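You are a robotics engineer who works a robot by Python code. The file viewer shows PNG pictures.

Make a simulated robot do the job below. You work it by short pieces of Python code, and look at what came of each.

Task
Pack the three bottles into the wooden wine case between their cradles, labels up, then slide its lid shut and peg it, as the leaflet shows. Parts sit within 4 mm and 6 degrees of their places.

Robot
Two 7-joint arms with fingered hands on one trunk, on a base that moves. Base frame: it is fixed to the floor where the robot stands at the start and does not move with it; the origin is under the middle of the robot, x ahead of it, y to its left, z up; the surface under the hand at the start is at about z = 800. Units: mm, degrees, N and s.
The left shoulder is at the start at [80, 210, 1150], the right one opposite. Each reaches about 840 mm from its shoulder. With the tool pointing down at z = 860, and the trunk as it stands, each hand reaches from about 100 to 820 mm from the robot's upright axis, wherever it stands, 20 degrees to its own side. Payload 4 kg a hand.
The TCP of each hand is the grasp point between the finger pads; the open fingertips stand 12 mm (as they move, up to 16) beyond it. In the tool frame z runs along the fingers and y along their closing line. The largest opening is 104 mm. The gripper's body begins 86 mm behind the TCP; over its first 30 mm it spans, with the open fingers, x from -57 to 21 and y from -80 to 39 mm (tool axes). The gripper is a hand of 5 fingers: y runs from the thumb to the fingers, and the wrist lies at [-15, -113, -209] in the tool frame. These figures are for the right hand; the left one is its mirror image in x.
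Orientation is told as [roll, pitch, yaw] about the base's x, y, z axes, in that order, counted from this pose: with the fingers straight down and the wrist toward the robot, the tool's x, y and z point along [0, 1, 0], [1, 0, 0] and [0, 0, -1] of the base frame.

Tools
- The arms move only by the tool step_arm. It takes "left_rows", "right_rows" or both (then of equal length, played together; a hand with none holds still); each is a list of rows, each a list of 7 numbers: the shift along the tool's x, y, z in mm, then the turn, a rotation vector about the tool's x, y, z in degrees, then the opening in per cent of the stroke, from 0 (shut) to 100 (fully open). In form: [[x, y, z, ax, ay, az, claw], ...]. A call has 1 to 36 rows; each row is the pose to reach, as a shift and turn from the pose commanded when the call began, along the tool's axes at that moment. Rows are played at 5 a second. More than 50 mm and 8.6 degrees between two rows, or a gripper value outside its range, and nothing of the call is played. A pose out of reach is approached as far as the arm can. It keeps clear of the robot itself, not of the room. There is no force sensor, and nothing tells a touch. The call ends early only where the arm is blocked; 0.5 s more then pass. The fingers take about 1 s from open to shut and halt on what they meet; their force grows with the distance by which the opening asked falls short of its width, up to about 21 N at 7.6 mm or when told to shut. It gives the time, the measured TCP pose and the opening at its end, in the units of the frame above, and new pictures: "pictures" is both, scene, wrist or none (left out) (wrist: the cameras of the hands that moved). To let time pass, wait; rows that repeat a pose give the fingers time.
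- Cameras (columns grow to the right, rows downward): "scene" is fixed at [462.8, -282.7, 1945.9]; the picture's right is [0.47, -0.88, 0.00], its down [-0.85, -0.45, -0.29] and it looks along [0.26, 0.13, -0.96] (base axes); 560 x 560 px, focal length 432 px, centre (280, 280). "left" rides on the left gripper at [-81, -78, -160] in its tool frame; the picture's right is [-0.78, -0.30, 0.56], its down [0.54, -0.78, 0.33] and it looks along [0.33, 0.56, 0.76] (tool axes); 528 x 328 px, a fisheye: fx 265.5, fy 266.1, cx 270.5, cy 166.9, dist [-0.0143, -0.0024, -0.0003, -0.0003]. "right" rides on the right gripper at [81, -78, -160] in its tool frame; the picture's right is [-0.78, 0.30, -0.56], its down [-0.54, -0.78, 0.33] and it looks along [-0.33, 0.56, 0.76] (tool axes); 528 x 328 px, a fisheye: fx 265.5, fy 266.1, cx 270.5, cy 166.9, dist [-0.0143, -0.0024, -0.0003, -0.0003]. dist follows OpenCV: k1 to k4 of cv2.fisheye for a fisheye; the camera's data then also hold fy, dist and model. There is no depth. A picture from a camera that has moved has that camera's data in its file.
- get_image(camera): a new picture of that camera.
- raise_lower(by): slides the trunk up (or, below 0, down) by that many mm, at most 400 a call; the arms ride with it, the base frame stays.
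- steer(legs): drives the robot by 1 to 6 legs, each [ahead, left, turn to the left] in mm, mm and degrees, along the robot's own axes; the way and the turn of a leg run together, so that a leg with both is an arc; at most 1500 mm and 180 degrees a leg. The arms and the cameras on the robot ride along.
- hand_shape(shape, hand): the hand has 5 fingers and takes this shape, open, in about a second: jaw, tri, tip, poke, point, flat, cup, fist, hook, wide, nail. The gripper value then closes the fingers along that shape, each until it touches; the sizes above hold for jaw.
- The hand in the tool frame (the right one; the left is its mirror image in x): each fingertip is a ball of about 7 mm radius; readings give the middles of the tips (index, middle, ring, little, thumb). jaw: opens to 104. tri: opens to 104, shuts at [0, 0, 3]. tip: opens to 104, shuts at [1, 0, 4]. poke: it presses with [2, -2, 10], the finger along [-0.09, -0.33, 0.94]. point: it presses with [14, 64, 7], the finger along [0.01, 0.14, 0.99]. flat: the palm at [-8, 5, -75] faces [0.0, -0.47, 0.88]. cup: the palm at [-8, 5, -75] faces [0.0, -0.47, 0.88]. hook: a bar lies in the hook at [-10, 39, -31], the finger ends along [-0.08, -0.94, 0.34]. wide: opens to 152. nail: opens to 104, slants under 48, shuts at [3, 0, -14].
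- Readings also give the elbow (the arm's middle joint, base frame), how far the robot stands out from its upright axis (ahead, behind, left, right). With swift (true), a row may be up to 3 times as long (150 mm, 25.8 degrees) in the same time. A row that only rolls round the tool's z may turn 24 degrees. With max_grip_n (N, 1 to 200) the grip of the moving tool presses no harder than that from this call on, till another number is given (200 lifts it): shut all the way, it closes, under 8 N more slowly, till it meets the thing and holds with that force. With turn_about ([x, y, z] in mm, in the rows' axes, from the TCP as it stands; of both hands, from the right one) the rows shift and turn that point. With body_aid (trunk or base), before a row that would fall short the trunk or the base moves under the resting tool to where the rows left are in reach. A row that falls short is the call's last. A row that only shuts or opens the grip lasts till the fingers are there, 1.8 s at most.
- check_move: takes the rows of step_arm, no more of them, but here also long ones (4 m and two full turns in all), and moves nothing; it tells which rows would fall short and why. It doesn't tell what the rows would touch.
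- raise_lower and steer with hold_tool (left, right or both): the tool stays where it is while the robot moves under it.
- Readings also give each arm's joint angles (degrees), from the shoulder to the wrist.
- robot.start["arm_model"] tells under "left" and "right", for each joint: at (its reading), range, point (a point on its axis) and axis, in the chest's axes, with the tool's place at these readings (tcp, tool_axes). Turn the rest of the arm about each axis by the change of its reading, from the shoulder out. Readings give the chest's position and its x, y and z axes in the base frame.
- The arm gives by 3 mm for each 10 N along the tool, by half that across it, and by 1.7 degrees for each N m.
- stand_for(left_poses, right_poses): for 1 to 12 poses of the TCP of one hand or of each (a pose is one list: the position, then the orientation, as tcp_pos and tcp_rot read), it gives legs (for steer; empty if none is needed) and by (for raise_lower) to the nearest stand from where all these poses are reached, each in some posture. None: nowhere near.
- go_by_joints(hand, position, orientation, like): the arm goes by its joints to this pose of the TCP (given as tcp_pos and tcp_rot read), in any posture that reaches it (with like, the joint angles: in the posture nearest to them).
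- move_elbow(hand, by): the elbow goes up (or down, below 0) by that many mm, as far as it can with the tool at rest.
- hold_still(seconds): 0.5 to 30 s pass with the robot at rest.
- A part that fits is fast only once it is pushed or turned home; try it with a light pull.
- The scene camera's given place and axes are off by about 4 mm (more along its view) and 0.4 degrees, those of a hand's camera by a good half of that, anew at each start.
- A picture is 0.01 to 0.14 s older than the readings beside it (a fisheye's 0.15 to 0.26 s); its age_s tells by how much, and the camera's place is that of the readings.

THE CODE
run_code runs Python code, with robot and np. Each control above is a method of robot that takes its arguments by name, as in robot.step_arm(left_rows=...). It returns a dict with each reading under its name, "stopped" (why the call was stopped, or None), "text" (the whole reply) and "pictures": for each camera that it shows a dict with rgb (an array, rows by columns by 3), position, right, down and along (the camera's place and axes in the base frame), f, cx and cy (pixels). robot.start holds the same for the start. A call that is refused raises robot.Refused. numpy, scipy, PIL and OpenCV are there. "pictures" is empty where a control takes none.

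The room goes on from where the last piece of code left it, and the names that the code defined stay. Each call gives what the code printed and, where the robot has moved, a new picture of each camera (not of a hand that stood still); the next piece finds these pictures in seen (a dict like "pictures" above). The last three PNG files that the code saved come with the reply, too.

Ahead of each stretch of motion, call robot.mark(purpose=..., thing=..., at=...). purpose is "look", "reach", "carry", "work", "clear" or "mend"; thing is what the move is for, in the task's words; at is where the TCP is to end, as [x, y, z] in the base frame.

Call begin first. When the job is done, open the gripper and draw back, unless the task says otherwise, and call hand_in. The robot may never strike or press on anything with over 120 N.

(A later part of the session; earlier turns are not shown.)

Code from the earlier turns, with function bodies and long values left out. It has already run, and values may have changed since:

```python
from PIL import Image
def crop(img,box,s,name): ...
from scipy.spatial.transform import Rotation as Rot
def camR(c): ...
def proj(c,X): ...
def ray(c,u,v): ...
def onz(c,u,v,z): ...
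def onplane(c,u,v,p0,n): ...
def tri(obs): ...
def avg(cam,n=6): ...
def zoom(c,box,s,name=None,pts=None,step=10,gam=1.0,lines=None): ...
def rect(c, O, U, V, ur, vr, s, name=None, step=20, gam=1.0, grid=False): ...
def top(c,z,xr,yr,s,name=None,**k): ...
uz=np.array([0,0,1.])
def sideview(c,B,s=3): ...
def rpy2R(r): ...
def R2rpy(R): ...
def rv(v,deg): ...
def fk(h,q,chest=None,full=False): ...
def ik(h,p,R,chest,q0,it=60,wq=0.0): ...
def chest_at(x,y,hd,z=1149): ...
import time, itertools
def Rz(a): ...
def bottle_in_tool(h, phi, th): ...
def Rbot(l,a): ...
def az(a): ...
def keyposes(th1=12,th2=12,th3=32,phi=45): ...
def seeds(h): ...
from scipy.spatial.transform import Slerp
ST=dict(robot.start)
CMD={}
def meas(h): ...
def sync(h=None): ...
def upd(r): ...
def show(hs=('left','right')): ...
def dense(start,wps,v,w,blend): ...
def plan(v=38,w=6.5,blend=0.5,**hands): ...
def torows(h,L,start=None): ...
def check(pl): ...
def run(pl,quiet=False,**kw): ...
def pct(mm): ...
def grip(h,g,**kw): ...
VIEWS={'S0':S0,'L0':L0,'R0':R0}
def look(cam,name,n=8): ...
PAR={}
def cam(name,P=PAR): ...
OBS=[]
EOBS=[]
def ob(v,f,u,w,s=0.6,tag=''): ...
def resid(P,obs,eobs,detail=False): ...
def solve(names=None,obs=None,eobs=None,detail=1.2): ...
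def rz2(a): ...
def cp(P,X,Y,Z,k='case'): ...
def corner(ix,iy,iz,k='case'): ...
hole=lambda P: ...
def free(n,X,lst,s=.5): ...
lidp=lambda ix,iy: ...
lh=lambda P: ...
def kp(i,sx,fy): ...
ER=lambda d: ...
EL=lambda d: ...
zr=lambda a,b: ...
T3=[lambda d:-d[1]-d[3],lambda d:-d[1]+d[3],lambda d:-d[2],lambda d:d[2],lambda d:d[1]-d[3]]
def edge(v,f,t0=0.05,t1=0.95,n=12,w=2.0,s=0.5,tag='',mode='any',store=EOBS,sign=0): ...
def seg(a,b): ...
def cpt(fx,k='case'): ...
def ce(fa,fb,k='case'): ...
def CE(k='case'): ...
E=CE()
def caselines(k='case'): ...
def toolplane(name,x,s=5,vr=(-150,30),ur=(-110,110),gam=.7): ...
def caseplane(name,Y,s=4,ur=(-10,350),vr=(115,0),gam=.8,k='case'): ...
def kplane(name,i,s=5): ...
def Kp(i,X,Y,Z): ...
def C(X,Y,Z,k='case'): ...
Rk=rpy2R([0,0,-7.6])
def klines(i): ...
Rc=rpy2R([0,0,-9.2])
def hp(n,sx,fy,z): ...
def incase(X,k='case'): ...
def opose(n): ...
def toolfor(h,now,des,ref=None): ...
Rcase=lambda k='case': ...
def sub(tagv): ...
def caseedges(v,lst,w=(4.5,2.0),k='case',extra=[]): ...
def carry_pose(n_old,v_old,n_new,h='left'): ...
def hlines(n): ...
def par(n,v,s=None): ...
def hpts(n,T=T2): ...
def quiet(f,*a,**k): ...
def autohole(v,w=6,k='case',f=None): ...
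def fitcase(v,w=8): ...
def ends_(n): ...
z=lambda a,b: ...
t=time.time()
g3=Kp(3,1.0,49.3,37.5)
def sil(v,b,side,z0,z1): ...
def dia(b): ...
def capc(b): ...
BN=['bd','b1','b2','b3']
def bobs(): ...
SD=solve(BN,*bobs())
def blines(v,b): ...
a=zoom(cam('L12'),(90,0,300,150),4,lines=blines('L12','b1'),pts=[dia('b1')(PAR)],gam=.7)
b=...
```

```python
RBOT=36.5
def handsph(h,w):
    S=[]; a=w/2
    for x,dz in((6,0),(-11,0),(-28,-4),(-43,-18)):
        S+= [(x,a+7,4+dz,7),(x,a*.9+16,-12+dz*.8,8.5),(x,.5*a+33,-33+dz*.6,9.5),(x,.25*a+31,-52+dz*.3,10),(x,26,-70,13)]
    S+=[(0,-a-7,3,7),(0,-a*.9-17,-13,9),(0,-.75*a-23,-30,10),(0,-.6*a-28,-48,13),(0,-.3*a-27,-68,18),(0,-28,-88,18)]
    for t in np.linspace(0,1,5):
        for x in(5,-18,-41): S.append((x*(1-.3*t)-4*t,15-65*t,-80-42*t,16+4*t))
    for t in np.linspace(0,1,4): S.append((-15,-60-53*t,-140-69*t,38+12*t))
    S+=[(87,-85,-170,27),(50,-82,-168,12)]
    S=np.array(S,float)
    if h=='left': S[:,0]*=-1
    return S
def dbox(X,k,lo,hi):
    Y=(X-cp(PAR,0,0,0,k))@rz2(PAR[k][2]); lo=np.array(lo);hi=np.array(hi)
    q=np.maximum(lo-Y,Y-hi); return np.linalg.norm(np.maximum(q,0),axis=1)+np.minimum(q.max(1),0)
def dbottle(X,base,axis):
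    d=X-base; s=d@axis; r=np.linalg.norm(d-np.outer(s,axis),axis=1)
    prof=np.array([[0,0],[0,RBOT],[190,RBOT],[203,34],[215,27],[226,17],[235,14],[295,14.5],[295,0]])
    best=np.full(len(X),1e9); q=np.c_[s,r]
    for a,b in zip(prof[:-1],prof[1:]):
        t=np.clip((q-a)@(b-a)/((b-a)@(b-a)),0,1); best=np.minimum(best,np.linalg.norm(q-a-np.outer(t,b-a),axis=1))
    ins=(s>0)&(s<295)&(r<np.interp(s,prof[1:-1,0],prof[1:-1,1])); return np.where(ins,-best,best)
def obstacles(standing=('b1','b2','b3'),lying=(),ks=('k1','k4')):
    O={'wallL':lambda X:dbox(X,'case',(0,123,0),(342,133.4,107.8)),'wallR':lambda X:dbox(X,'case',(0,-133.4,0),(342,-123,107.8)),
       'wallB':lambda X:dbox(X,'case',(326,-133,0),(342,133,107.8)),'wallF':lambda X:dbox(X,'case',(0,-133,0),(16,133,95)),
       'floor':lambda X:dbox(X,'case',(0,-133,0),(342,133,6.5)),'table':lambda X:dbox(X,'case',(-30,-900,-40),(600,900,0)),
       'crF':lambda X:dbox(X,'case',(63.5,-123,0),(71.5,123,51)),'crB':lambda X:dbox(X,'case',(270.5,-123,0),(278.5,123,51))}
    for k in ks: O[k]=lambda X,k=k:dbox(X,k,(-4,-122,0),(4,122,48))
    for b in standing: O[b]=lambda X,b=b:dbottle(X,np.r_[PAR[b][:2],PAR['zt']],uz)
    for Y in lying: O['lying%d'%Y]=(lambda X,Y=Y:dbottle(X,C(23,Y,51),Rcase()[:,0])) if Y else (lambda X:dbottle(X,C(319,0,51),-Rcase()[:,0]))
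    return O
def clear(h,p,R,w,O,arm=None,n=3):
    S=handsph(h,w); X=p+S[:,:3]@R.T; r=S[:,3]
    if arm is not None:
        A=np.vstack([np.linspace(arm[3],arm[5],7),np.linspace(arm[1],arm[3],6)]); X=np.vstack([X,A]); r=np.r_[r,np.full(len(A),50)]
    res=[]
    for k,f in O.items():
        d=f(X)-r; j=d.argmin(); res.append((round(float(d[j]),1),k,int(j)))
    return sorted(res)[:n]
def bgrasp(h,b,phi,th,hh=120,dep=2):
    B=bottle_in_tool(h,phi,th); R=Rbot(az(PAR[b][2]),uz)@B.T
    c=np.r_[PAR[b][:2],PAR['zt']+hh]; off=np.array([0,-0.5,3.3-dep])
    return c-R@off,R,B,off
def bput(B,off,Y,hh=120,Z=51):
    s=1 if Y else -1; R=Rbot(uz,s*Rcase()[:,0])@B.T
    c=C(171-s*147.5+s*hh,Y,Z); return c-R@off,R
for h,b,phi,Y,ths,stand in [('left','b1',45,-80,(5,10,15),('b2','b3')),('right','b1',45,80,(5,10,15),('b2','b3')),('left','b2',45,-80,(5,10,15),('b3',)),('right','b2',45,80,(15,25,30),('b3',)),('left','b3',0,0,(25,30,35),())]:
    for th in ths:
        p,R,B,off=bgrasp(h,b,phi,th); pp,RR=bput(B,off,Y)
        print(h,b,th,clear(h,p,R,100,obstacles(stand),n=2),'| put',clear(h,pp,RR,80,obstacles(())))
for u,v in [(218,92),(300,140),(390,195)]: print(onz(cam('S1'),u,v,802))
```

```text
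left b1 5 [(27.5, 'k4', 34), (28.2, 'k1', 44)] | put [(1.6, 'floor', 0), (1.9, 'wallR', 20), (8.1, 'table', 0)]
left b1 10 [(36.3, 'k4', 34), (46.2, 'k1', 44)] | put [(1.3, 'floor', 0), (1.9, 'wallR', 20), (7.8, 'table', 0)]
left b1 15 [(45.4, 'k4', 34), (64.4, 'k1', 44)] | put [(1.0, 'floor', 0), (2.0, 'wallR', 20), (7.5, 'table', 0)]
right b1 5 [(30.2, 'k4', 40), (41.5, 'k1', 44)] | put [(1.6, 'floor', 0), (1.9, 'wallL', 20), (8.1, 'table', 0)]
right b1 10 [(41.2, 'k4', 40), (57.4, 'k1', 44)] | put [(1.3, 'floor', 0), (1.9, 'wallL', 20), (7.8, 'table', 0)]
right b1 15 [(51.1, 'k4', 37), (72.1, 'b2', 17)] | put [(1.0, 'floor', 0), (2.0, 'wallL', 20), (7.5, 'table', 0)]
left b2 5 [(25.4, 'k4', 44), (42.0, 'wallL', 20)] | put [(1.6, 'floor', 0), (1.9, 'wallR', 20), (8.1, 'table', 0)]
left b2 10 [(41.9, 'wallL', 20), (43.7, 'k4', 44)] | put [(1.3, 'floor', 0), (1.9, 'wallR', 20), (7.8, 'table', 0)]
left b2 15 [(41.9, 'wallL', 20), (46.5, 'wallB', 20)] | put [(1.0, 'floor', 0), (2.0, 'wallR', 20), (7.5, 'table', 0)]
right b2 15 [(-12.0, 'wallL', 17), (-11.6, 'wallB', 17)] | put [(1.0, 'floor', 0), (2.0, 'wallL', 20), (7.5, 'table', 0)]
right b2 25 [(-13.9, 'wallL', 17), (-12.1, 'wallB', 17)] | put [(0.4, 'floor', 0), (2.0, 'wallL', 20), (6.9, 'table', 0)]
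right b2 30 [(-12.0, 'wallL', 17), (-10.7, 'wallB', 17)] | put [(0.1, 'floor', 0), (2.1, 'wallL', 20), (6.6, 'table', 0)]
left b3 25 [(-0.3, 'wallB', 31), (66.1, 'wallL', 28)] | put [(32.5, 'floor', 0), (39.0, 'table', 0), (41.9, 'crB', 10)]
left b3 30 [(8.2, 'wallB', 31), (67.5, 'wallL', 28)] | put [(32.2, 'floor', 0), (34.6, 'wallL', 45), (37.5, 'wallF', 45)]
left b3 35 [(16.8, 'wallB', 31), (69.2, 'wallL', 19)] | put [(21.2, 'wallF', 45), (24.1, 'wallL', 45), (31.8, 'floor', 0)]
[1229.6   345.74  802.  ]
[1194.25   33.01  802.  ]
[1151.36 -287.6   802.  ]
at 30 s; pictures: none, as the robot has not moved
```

```python
def slerp(Ra,Rb,t): return Slerp([0,1],Rot.from_matrix([Ra,Rb]))(t).as_matrix()
JOBS={}
for nm,h,b,phi,th,Y in [('b1','right','b1',45,8,80),('b2','left','b2',45,8,-80),('b3','left','b3',0,31,0)]:
    p,R,B,off=bgrasp(h,b,phi,th); pp,RR=bput(B,off,Y)
    JOBS[nm]=(h,[(p-R[:,2]*90,R),(p,R),(p+[0,0,130],R),((p+pp)/2+[0,0,170],slerp(R,RR,.5)),(pp+[0,0,120],RR),(pp,RR)])
    print(nm,R2rpy(R),R2rpy(RR),'rot',np.degrees(Rot.from_matrix(RR@R.T).magnitude()))
JOBS['k3']=('left',[(C(275,50,165),Rc),(C(275,50,42),Rc)])
def evalstand(stand,verbose=False):
    ch=chest_at(*stand); out={}
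    for nm,(h,L) in JOBS.items():
        s=1 if h=='right' else -1; sh=ch[0]+ch[1]@np.array([76,-s*210,0])
        out[nm]=[round(np.linalg.norm(p+R@np.array([-15*s,-113,-209])-sh)) for p,R in L]
    return out
for stand in [(290,0,-9,1150),(290,40,-9,1150),(290,20,0,1150),(300,30,-5,1100)]: print(stand,evalstand(stand))
stand=(290,20,-5,1150)
for nm,(h,L) in JOBS.items():
    for q0 in seeds(h)+[np.array([-30,50,-60,60,-60,-50,0.])*(1 if h=='right' else np.array([-1,1,-1,1,-1,1,-1]))]:
        q=q0; s=''
        for p,R in L:
            q,e,ea=ik(h,p,R,chest_at(*stand),q,30); s+='\n     %s e%.0f/%.0f elb %s'%(np.round(q),e,ea,np.round(fk(h,q,chest_at(*stand),True)[2][3]))
        print(nm,s)
        if nm=='k3': break
```

```text
b1 [ 82.     0.   -38.97] [ -8.    45.   -98.99] rot 90.97920358069838
b2 [-82.    0.   17.7] [ 8.   45.   81.01] rot 91.45051545917333
b3 [-59.     0.    52.36] [ 31.     0.   -98.99] rot 159.8493226206728
(290, 0, -9, 1150) {'b1': [458, 543, 507, 412, 416, 419], 'b2': [426, 444, 398, 358, 475, 477], 'b3': [458, 543, 526, 388, 361, 377], 'k3': [436, 445]}
(290, 40, -9, 1150) {'b1': [433, 518, 479, 391, 408, 411], 'b2': [418, 445, 399, 377, 504, 506], 'b3': [486, 570, 554, 411, 385, 400], 'k3': [461, 470]}
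(290, 20, 0, 1150) {'b1': [418, 503, 463, 369, 377, 380], 'b2': [447, 473, 430, 401, 522, 523], 'b3': [504, 588, 573, 434, 407, 421], 'k3': [482, 491]}
(300, 30, -5, 1100) {'b1': [399, 486, 459, 387, 395, 382], 'b2': [401, 426, 395, 391, 512, 502], 'b3': [480, 561, 557, 416, 391, 391], 'k3': [467, 463]}
b1 
     [-61.  23.  16.  80. -61. -32. 139.] e0/0 elb [ 399. -112.  866.]
     [-66.  42.  32.  54. -92. -23. 158.] e0/0 elb [431. -28. 915.]
     [-71.  52.  39.  67. -62. -29. 114.] e0/0 elb [429.  18. 954.]
     [-78.  75.  58.  92. -58. -84.  77.] e0/0 elb [ 416.   85. 1065.]
     [ -61.  106.   96.   90. -101.  -94.   62.] e0/0 elb [ 490.   56. 1234.]
     [-60.  90. 104.  89. -86. -85.  59.] e0/0 elb [ 504.   62. 1156.]
b1 
     [-61.  23.  16.  80. -61. -32. 139.] e0/0 elb [ 399. -112.  866.]
     [-66.  42.  32.  54. -92. -23. 158.] e0/0 elb [431. -28. 915.]
     [-71.  52.  39.  67. -62. -29. 114.] e0/0 elb [429.  18. 954.]
     [-78.  75.  58.  92. -58. -84.  77.] e0/0 elb [ 416.   85. 1065.]
     [ -61.  106.   96.   90. -101.  -94.   62.] e0/0 elb [ 490.   56. 1234.]
     [-60.  90. 104.  89. -86. -85.  59.] e0/0 elb [ 504.   62. 1156.]
b1 
     [-68.  24.  26.  80. -62. -29. 136.] e0/0 elb [389. -99. 868.]
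     [-66.  42.  32.  54. -92. -23. 158.] e0/0 elb [431. -28. 915.]
     [-71.  52.  39.  67. -62. -29. 114.] e0/0 elb [429.  18. 954.]
     [-78.  75.  58.  92. -58. -84.  77.] e0/0 elb [ 416.   85. 1065.]
     [ -61.  106.   96.   90. -101.  -94.   62.] e0/0 elb [ 490.   56. 1234.]
     [-60.  90. 104.  89. -86. -85.  59.] e0/0 elb [ 504.   62. 1156.]
b1 
     [ -13.   83. -126.   80.   -4.  -76. -149.] e0/0 elb [ 647. -170. 1128.]
     [ -26.   79. -124.   54.    1.  -62. -150.] e0/0 elb [ 631. -104. 1106.]
     [ -24.  101. -128.   67.   19.  -62. -155.] e0/0 elb [ 629. -114. 1220.]
     [   4.  124. -111.   94.   84.  -54. -172.] e10/12 elb [ 586. -252. 1325.]
     [  27.   81.  -70.   93.   90. -105. -172.] e16/33 elb [ 589. -367. 1099.]
     [  35.   77.  -91.   95.   82.  -84. -172.] e51/40 elb [ 558. -400. 1084.]
b2 
     [-31.  51.  89.  81.  33. -80.  -9.] e0/0 elb [561.  70. 962.]
     [-39.  49.  83.  74.  37. -64.  -7.] e0/0 elb [531.  53. 950.]
     [-38.  56.  69.  86.  24. -70.  13.] e0/0 elb [553.  43. 978.]
     [-68.  86.  70.  94. -55. -84.  50.] e0/0 elb [ 453.  -68. 1121.]
     [-70. 103. 102.  58. -99. -92.  94.] e0/0 elb [ 440.  -63. 1224.]
     [-70.  87. 100.  58. -84. -85.  92.] e0/0 elb [ 442.  -72. 1136.]
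b2 
     [-31.  56.  94.  81.  28. -83. -13.] e0/0 elb [575.  61. 984.]
     [-40.  52.  88.  74.  34. -66. -11.] e0/0 elb [539.  43. 966.]
     [-39.  59.  73.  86.  21. -71.  10.] e0/0 elb [556.  33. 993.]
     [-68.  86.  71.  94. -56. -84.  50.] e0/0 elb [ 452.  -68. 1123.]
     [-70. 103. 102.  58. -99. -92.  94.] e0/0 elb [ 440.  -63. 1224.]
     [-70.  87. 100.  58. -84. -85.  92.] e0/0 elb [ 442.  -72. 1136.]
b2 
     [-17.  28.  48.  81.  56. -63.   9.] e0/0 elb [500. 160. 880.]
     [-26.  31.  45.  74.  54. -49.   9.] e0/0 elb [499. 139. 885.]
     [-23.  41.  39.  86.  36. -61.  31.] e0/0 elb [542. 125. 914.]
     [-67.  84.  68.  94. -53. -86.  51.] e0/0 elb [ 456.  -66. 1110.]
     [-70. 103. 102.  58. -99. -92.  94.] e0/0 elb [ 440.  -63. 1224.]
     [-70.  87. 100.  58. -84. -85.  92.] e0/0 elb [ 442.  -72. 1136.]
b2 
     [-14.  27.  44.  81.  58. -62.  11.] e0/0 elb [497. 169. 877.]
     [-23.  29.  41.  74.  56. -48.  11.] e0/0 elb [498. 148. 882.]
     [-21.  40.  35.  86.  38. -59.  33.] e0/0 elb [542. 135. 910.]
     [-67.  83.  68.  94. -53. -86.  51.] e0/0 elb [ 457.  -66. 1108.]
     [-70. 103. 102.  58. -99. -92.  94.] e0/0 elb [ 440.  -63. 1224.]
     [-70.  87. 100.  58. -84. -85.  92.] e0/0 elb [ 442.  -72. 1136.]
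b3 
     [-54.  50.  28.  65. -63. -57. 112.] e0/0 elb [488.  30. 945.]
     [-46.  63.  27.  29. -80. -47. 135.] e0/0 elb [ 543.   17. 1000.]
     [-48.  73.  30.  38. -73. -55. 117.] e0/0 elb [ 546.   -8. 1047.]
     [-44.  49.  19.  85.  -6. -59.   1.] e0/0 elb [522.  57. 941.]
     [-16.  48. -22.  92.  32. -89. -53.] e0/0 elb [583. 155. 935.]
     [-14.  32. -26.  88.  28. -72. -61.] e0/0 elb [525. 185. 887.]
b3 
     [-68.  61.  60.  65. -83. -42. 106.] e0/0 elb [445. -27. 995.]
     [-48.  65.  40.  29. -92. -44. 135.] e0/0 elb [ 532.    2. 1010.]
     [-51.  75.  41.  38. -83. -52. 116.] e0/0 elb [ 534.  -22. 1060.]
     [-51.  52.  31.  85.  -9. -58.  -6.] e0/0 elb [503.  29. 953.]
     [-21.  46. -15.  92.  28. -91. -56.] e0/0 elb [570. 137. 930.]
     [-20.  31. -17.  88.  25. -74. -64.] e0/0 elb [512. 170. 883.]
b3 
     [-57.  51.  33.  65. -66. -55. 111.] e0/0 elb [481.  21. 950.]
     [-46.  64.  29.  29. -82. -46. 135.] e0/0 elb [ 541.   14. 1001.]
     [-49.  73.  32.  38. -75. -55. 116.] e0/0 elb [ 544.  -11. 1049.]
     [-45.  50.  22.  85.  -6. -59.  -0.] e0/0 elb [519.  52. 943.]
     [-17.  47. -21.  92.  31. -89. -53.] e0/0 elb [581. 152. 934.]
     [-15.  32. -24.  88.  28. -72. -61.] e0/0 elb [523. 183. 886.]
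b3 
     [-71.  68.  74.  65. -96. -34. 106.] e0/0 elb [ 432.  -50. 1034.]
     [-49.  66.  45.  29. -96. -43. 135.] e0/0 elb [ 530.   -2. 1014.]
     [-52.  76.  45.  38. -86. -51. 116.] e0/0 elb [ 530.  -25. 1064.]
     [-53.  53.  34.  85. -10. -58.  -9.] e0/0 elb [497.  21. 958.]
     [-23.  46. -12.  92.  26. -92. -58.] e0/0 elb [565. 131. 929.]
     [-22.  31. -13.  88.  24. -74. -65.] e0/0 elb [508. 165. 882.]
k3 
     [-55.  64.  38.  72. -45. -85.   6.] e0/0 elb [ 505.  -10. 1004.]
     [-57.  50.  43.  69. -40. -71.  11.] e0/0 elb [477.  21. 948.]
at 30 s; pictures: none, as the robot has not moved
```

```python
def vcam(h,p,R):
    v='R0' if h=='right' else 'L0'; c=cam(v); p0,R0_=VIEWS[v]['tool']; Q=R@R0_.T; c=dict(c)
    c['position']=p+Q@(c['position']-p0)
    for k in('right','down','along'): c[k]=Q@c[k]
    return c
for pose in [([820,-450,1050],[0,0,30]),([820,-450,1050],[15,0,30]),([800,-430,1060],[20,0,25]),([800,-420,1060],[25,0,15])]:
    c=vcam('right',np.array(pose[0],float),rpy2R(pose[1]))
    print(pose,incase(c['position']),proj(c,[C(274,122,160),C(274,122,100),C(274,-122,160),C(274,-122,108),C(8,0,95),C(342,-133,108)]).round().tolist())
def relbase(p,R,b_from,b_to):
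    Q=Rz(b_to[2]-b_from[2]); return np.r_[b_to[:2],0]+Q@(p-np.r_[b_from[:2],0]),Q@R
b0=np.array(ST['robot x, y, heading']); b1=np.array([275,5,-8.])
tl=relbase(C(277,50,178),Rc,b1,b0); tr=relbase(np.array([800,-425,1060.]),rpy2R([22,0,22]),b1,b0)
print(tl[0],R2rpy(tl[1]),tr[0],R2rpy(tr[1]))
pl=plan(left=[(g3+[0,0,30],Rk,0,18),(g3+[-10,0,125],Rk),(tl[0],tl[1])],right=[tr],blend=.6,v=34)
check(pl)
```

```text
([820, -450, 1050], [0, 0, 30]) [ 185.55 -290.15  405.6 ] [[117.0, -30.0], [111.0, -3.0], [142.0, 83.0], [135.0, 107.0], [-38.0, 86.0], [184.0, 105.0]]
([820, -450, 1050], [15, 0, 30]) [ 212.94 -323.98  420.62] [[121.0, 16.0], [121.0, 42.0], [155.0, 113.0], [155.0, 137.0], [-4.0, 137.0], [202.0, 129.0]]
([800, -430, 1060], [20, 0, 25]) [ 196.99 -312.66  433.04] [[120.0, 41.0], [123.0, 66.0], [171.0, 134.0], [173.0, 156.0], [12.0, 175.0], [217.0, 143.0]]
([800, -420, 1060], [25, 0, 15]) [ 198.15 -303.23  434.13] [[94.0, 73.0], [102.0, 97.0], [164.0, 157.0], [170.0, 178.0], [14.0, 228.0], [211.0, 156.0]]
[593.38 -19.58 980.23] [ 0.   0.  -0.9] [ 584.47 -350.31 1060.  ] [22.   0.  30.3]
16 rows: every row is in reach
left fingertips at the last pose, as now bent (base frame): [[600.0, -25.0, 975.0], [601.0, -8.0, 976.0], [598.0, 9.0, 979.0], [599.0, 24.0, 992.0], [580.0, -19.0, 977.0]]
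right fingertips at the last pose, as now bent (base frame): [[630.0, -314.0, 1060.0], [638.0, -327.0, 1052.0], [647.0, -342.0, 1050.0], [656.0, -361.0, 1062.0], [532.0, -378.0, 1058.0]]
at 30 s; pictures: scene
```

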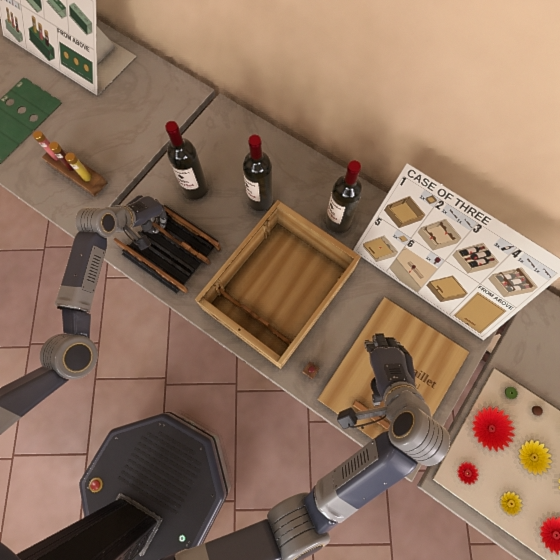

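```python
tr=relbase(np.array([800,-430,1055.]),rpy2R([16,0,22]),b1,b0)
robot.mark(purpose='carry',thing='lower back cradle',at=list(map(float,C(277,50,42))))
pl=plan(left=[(g3+[0,0,30],Rk,0,18),(g3+[-10,0,125],Rk),(tl[0],tl[1])],right=[tr],blend=.6,v=34)
run(pl); print(ST['left_fingertips'])
def legto(b):
    c=np.array(ST['robot x, y, heading']); d=Rz(-c[2])@np.r_[np.array(b[:2])-c[:2],0]; a=b[2]-c[2]
    if abs(a)>1e-3:
        t=np.radians(a); M=np.array([[np.sin(t),-(1-np.cos(t))],[1-np.cos(t),np.sin(t)]])/t; d=np.linalg.solve(M,d[:2])
    return [float(d[0]),float(d[1]),float(a)]
print(legto(b1))
L14=look('left','L14',4)
zoom(cam('L14'),(140,0,528,328),3.6,'a.png',gam=.7)
```

```text
t 34.0 stopped None base [2.9, -0.6, 0.3] chest [3.7, -1.2, 1148.7]
left [592.2 -19.  980.9] [0.3, -0.1, -0.8] w 3.3 | meas-cmd [-1.18  0.58  0.67] [ 0.3 -0.1  0.1] 
   q [-48.2, 63.0, 34.0, 75.3, -41.6, -89.6, 3.9] elbow [245.7, 9.1, 997.6]
right [ 582.9 -353.6 1054. ] [15.8, 0.0, 30.3] w 103.4 | meas-cmd [-2.3   1.66 -1.  ] [-0.17 -0.1   0.  ] 
   q [39.2, 76.8, -19.0, 52.4, 62.1, -106.4, -27.6] elbow [298.8, -398.0, 1062.4]
[[-5.4, 6.4, 3.9], [9.8, 6.7, 2.9], [27.3, 2.9, 1.2], [42.5, 2.8, -11.9], [0.0, -9.6, 3.2]]
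[271.34712737174067, 23.878286815142918, -8.3]
at 34 s; pictures: scene, right, left, a.png
```

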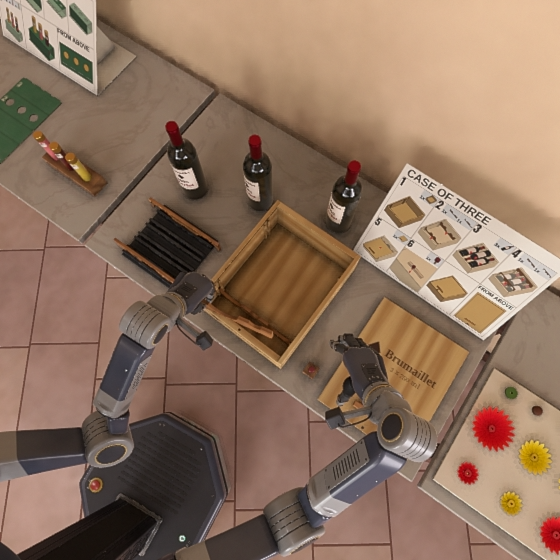

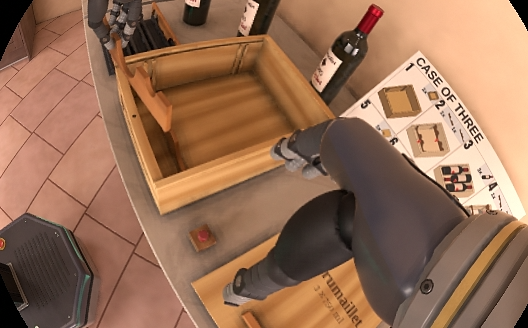

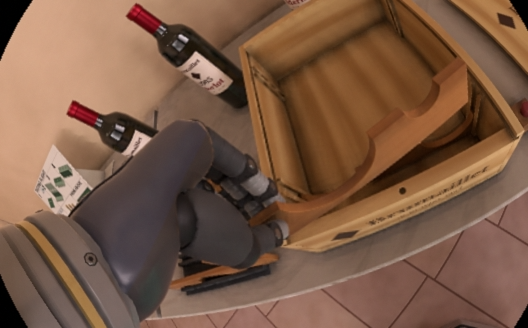

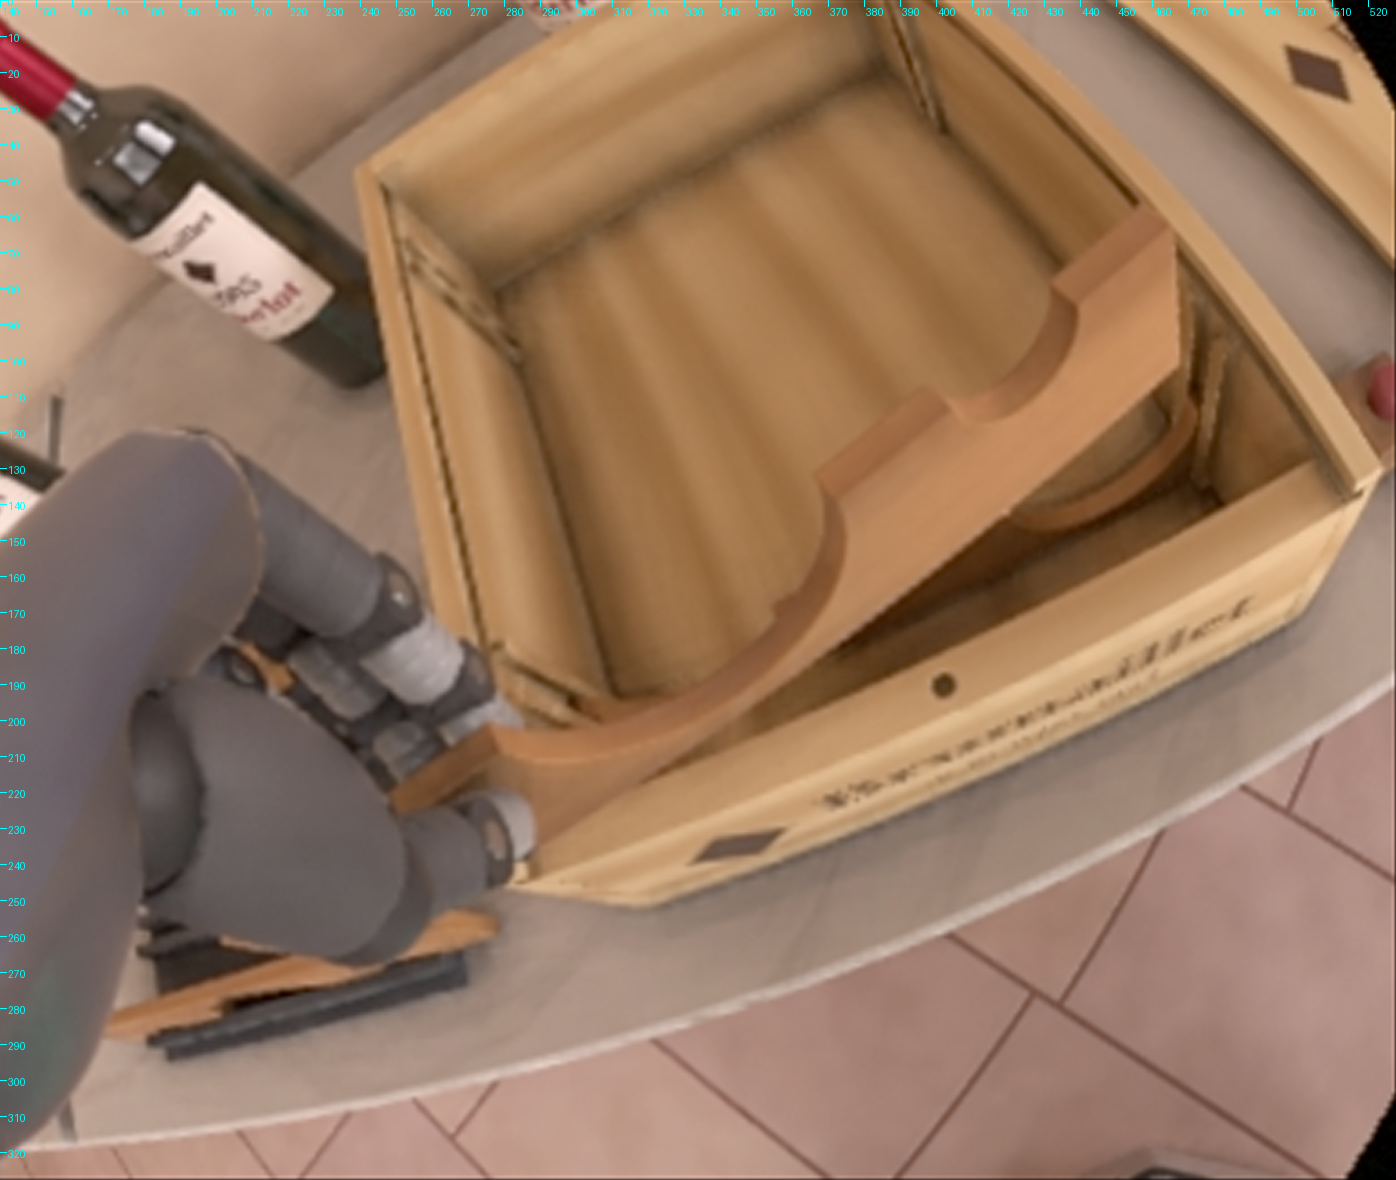

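```python
R14=look('right','R14'); S14=look('scene','S14')
def drive(b,**kw):
    c0=np.array(ST['robot x, y, heading']); off={h:(CMD[h][0]-meas(h)[0],CMD[h][1]@meas(h)[1].T) for h in CMD}
    r=upd(robot.steer(legs=[legto(b)],**kw))
    for h in CMD:
        p,R=meas(h); CMD[h]=(p+off[h][0],off[h][1]@R,CMD[h][2])
    show(); return r
r=drive(b1); print(r['text'][:300])
L15=look('left','L15'); R15=look('right','R15'); S15=look('scene','S15')
zoom(cam('L15'),(140,0,528,328),3.8,'a.png',gam=.7,lines=caselines())
zoom(cam('R15'),(0,0,260,200),5.5,'b.png',gam=.8,lines=caselines())
```

```text
t 36.8 stopped None base [272.7, 7.0, -8.7] chest [273.9, 2.0, 1149.6]
left [ 854.7 -102.3  980.6] [0.3, 0.0, -9.4] w 1.0 | meas-cmd [-1.18  0.58  0.67] [ 0.3 -0.1  0.1] 
   q [-48.2, 63.1, 34.0, 75.3, -41.6, -89.7, 3.8] elbow [513.8, -22.9, 1001.0]
right [ 796.1 -432.1 1054.4] [15.9, 0.0, 21.8] w 103.4 | meas-cmd [-2.3   1.66 -1.  ] [-0.17 -0.1   0.  ] 
   q [39.2, 76.7, -19.0, 52.6, 62.1, -106.4, -27.5] elbow [510.8, -431.2, 1061.0]
time: 36.8
left_tcp_pos: [854.7, -102.3, 980.6]
left_tcp_rot: [0.3, 0.0, -9.4]
left_width: 1.0
left_shape: jaw
left_fingertips: [[-6.7, 7.0, 5.4], [9.8, 6.7, 2.9], [27.3, 2.9, 1.2], [42.5, 2.8, -11.9], [0.3, -13.0, 3.6]]
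left_joint angles: [-48.2, 63.1, 34.0, 75.3, -41.6, -89.7, 3.8]
left_elbow: [51
at 37 s; pictures: scene, right, left, a.png, b.png
```

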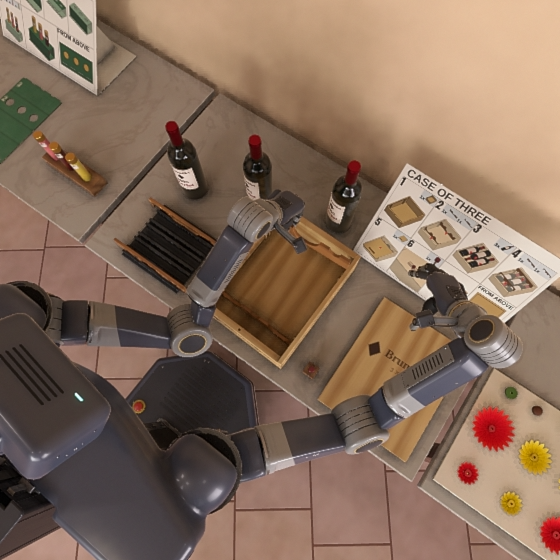

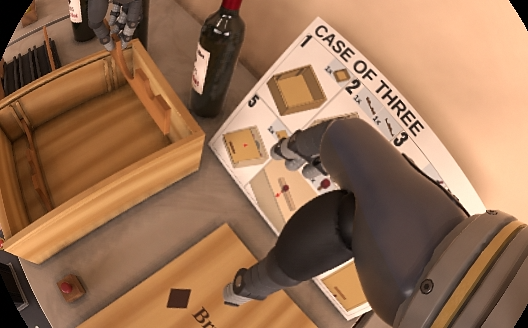

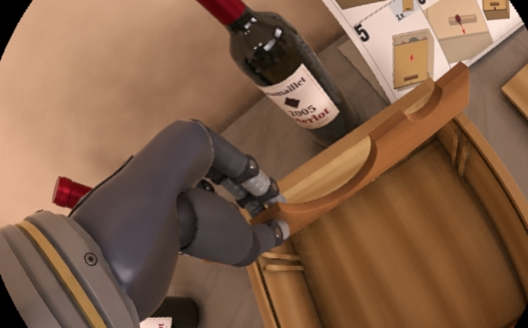

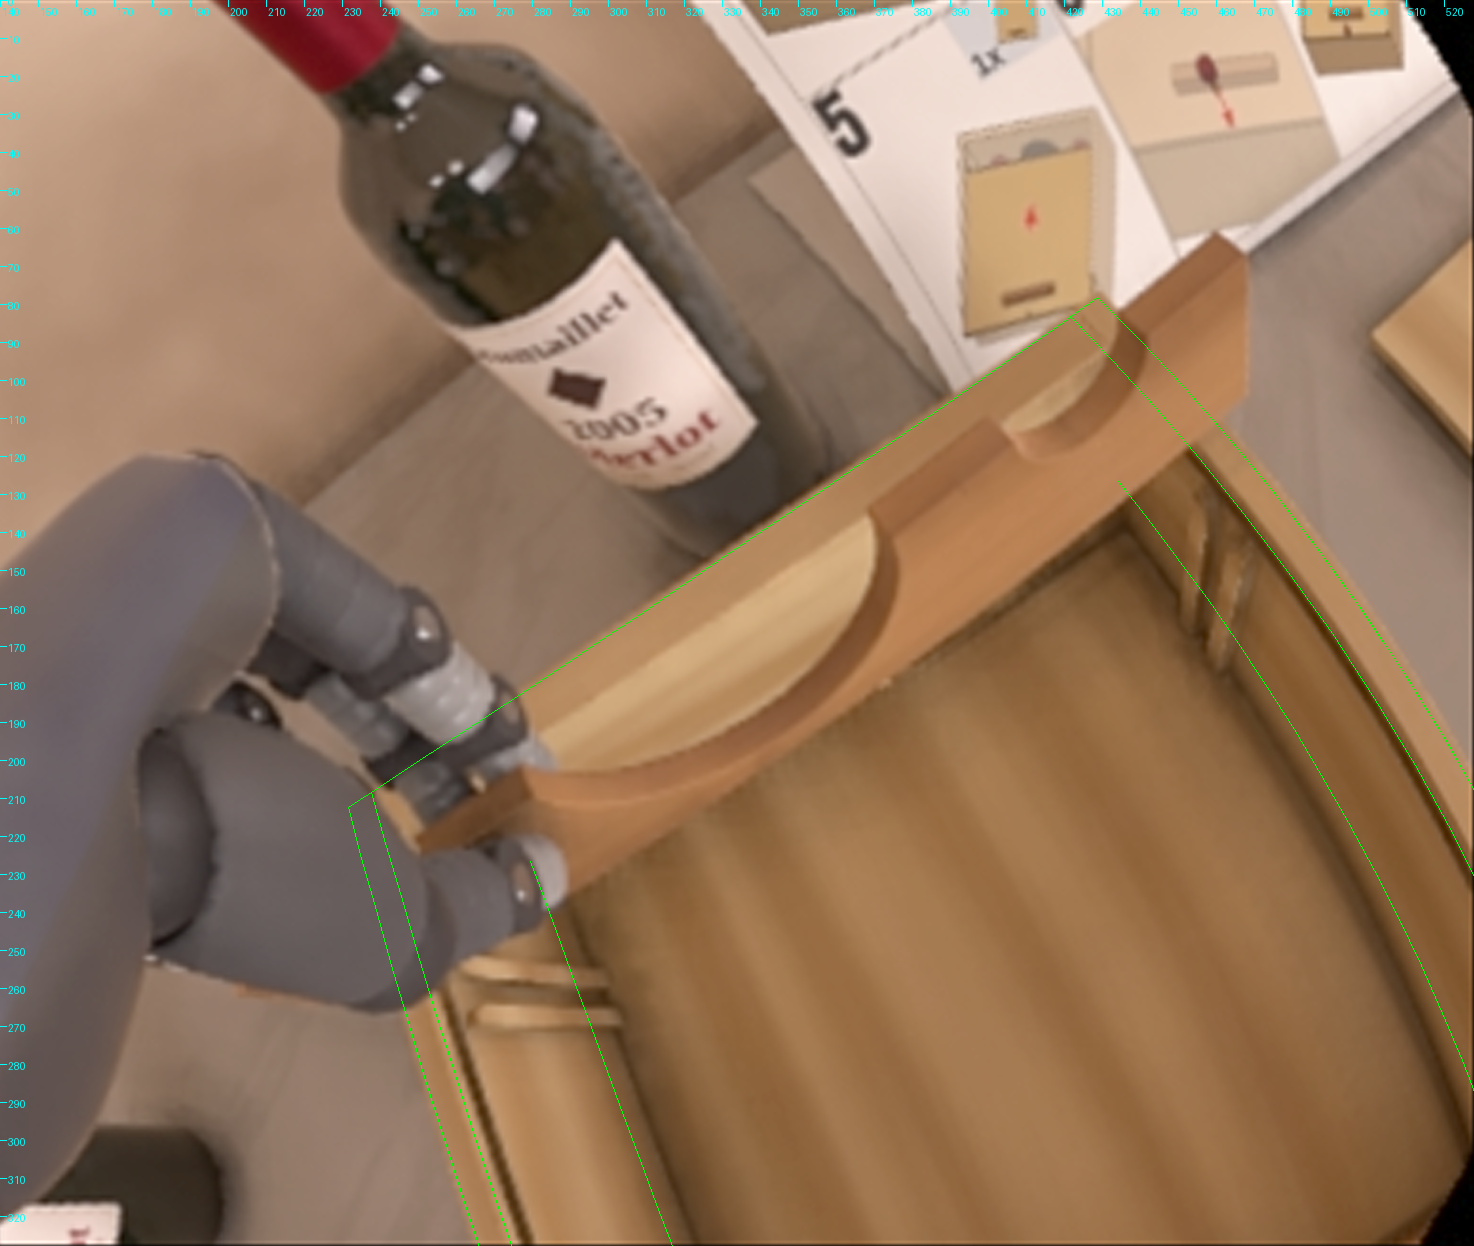

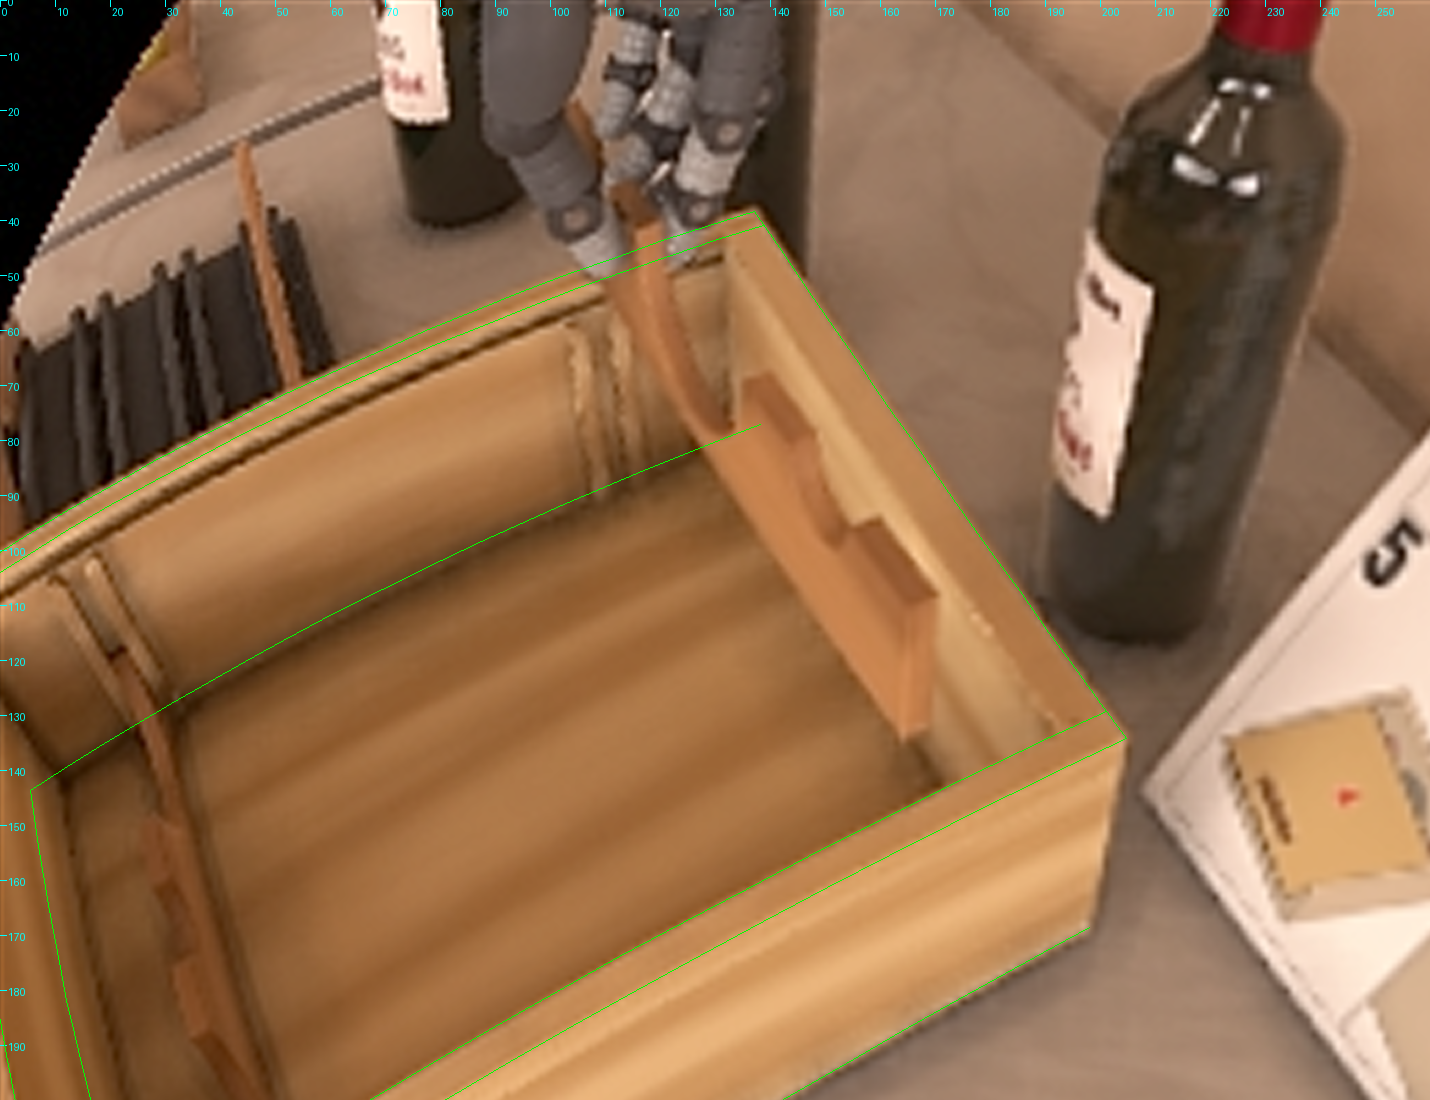

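```python
LB=[('topB',.3,.75,'sat'),('topR',.35,.72,'sat'),('topL',.45,.62,'sat')]
RBk=[('topB',.15,.95,'sat'),('botR',.3,.95,'sat'),('topL',.2,.75,'sat'),('inR',.2,.7,'lum')]
ob('L15',dia('b3'),140+577/3.8,388/3.8,.5,'dia3'); ob('L15',lambda P:P['lfd'],140+1032/3.8,217/3.8,.8,'lfd'); ob('L15',lidp(1,1),140+1370/3.8,334/3.8,.8,'lidBL')
caseedges('L15',LB)
ob('R15',corner(1,-1,1),1128/5.5,739/5.5,.6,'BR'); ob('R15',corner(1,1,1),755/5.5,208/5.5,.6,'BL'); ob('R15',corner(1,-1,0),1091/5.5,929/5.5,.8,'BRb')
caseedges('R15',RBk)
par('h15',list(C(277,0,185))+[0,0,-6])
z=lambda a,b:(140+a/3.8,b/3.8)
for sx,f,zz,a in [(1,ER,0,(1218,232)),(-1,ER,0,(1248,256)),(-1,ER,1,(1248,397)),(1,T3[0],0,(1116,313)),(1,T3[1],0,(991,415)),(1,T3[2],0,(866,509)),(1,T3[3],0,(521,765)),(-1,T3[3],0,(530,795)),(1,T3[4],0,(413,837))]:
    ob('L15',hp('h15',sx,f,zz),*z(*a),.6,'h')
z=lambda a,b:(a/5.5,b/5.5)
for sx,f,zz,a in [(1,ER,0,(938,597)),(-1,ER,0,(907,609)),(-1,ER,1,(903,743)),(1,ER,1,(930,731)),(1,T3[0],0,(878,516)),(1,T3[2],0,(768,370)),(1,T3[3],0,(657,222))]:
    ob('R15',hp('h15',sx,f,zz),*z(*a),.7,'h')
def fith(n,vs,rng=((.03,.6),(.05,.6))):
    quiet(solve,[n],*sub(vs),detail=False)
    for v,r in zip(vs,rng): edge(v,seg(hp(n,-1,ER,1),hp(n,-1,EL,1)),*r,tag='hbot',w=2)
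    SD=solve([n]+['v_'+v for v in vs if v[0]!='S'],*sub(vs),detail=False); print(PAR[n],SD[n]); ends_(n)
    o,e=sub(vs); resid(PAR,o,[x for x in e if x[5]=='hbot'],1.0)
fith('h15',['L15','R15'])
Image.fromarray(np.hstack([caseplane('L15',-118.5,7,(240,310)),caseplane('L15',118.5,7,(240,310)),caseplane('R15',118.5,7,(240,310))])).save('a.png')
```

```text
no edge L15 topL
rms 0.5288077009275746
no edge L15 topL
L15 lidBL [-1.23  0.  ]
L15 topB edge mean -0.05 sd 0.09 n 12
L15 topR edge mean 0.04 sd 0.05 n 5
rms 0.5274912852383676
L15 [-0.22  0.92 -1.66  0.19  0.01  0.06]
rms 0.2146854484204587
R15 topB edge mean -0.04 sd 0.05 n 12
R15 botR edge mean 0.05 sd 0.07 n 12
R15 topL edge mean -0.16 sd 0.05 n 12
R15 inR edge mean 0.06 sd 0.08 n 12
rms 0.2114196559790509
R15 [ 0.02  0.81 -0.48 -0.12  0.01 -0.  ]
rms 0.40548758767169996
[ 847.86 -151.97  989.44   -0.54    1.13   -6.23] [0.47 0.32 0.59 0.3  0.34 0.19]
[ 282.58 -125.45  188.36] [ 281.7  -125.93  142.44]
[270.8  118.12 186.06] [269.91 117.64 140.13]
L15 h [1.03 0.58]
L15 hbot edge mean 0.04 sd 0.09 n 12
R15 hbot edge mean 0.15 sd 0.25 n 12
at 37 s; pictures: a.png
```

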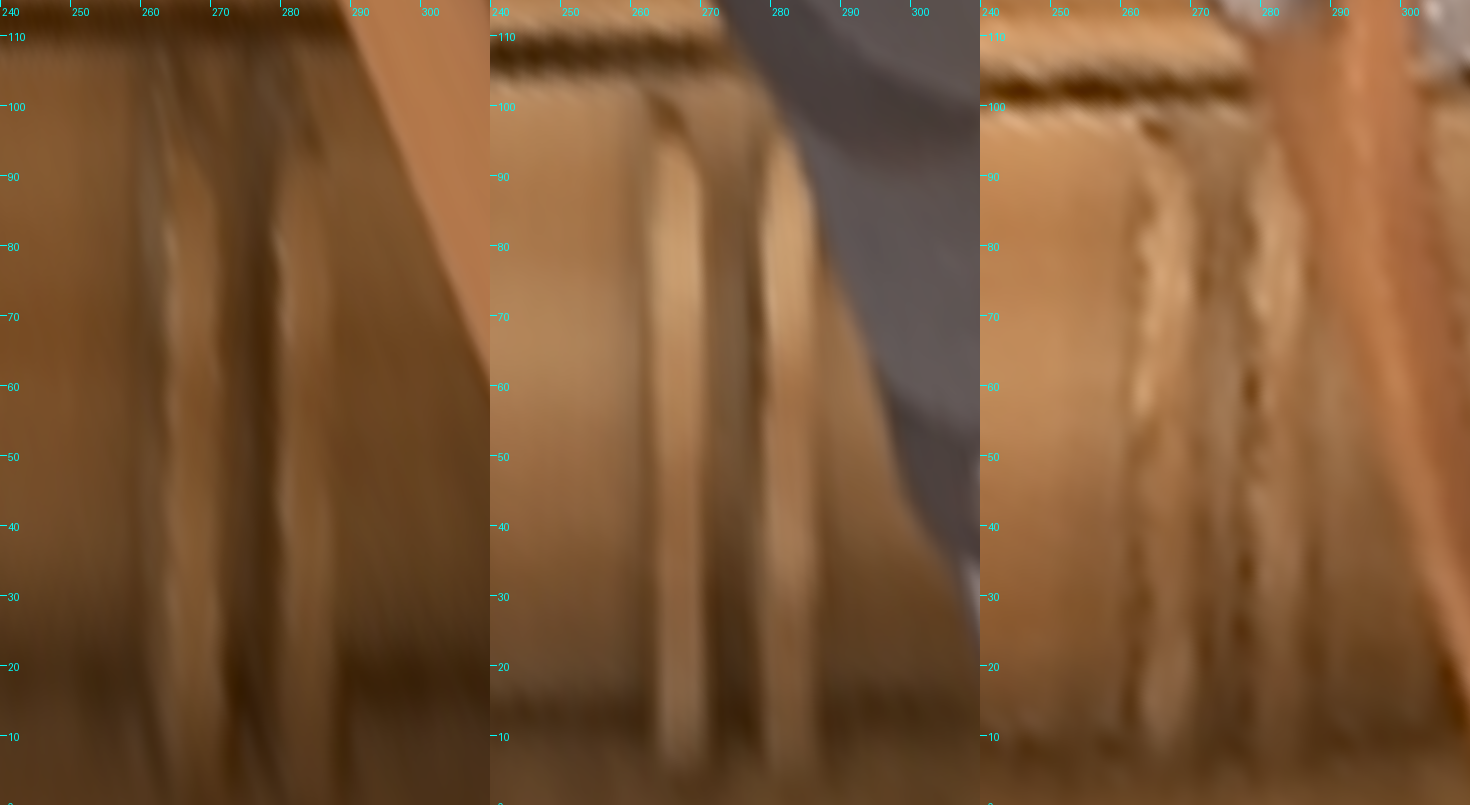

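```python
a=toolfor('left',opose('h15'),(C(274.8,0,111.5+46),Rcase()))
run(plan(left=[(a[0],a[1],0,12)],w=2,blend=.4))
L16=look('left','L16'); R16=look('right','R16')
carry_pose('h15','L15','h16')
zoom(cam('L16'),(220,40,528,328),4.4,'a.png',gam=.7,pts=hpts('h16',T3))
zoom(cam('R16'),(80,20,220,180),7,'b.png',gam=.8,pts=hpts('h16',T3))
```

```text
t 38.1 stopped None base [272.7, 7.0, -8.7] chest [274.0, 2.1, 1149.6]
left [856.6 -98.4 951.7] [1.0, -1.1, -12.0] w 1.0 | meas-cmd [-0.53  0.95  0.95] [ 0.39 -0.14  0.28] 
   q [-48.4, 58.2, 34.9, 77.3, -38.2, -86.1, 1.4] elbow [506.5, -14.9, 979.7]
at 38 s; pictures: scene, left, a.png, b.png
```

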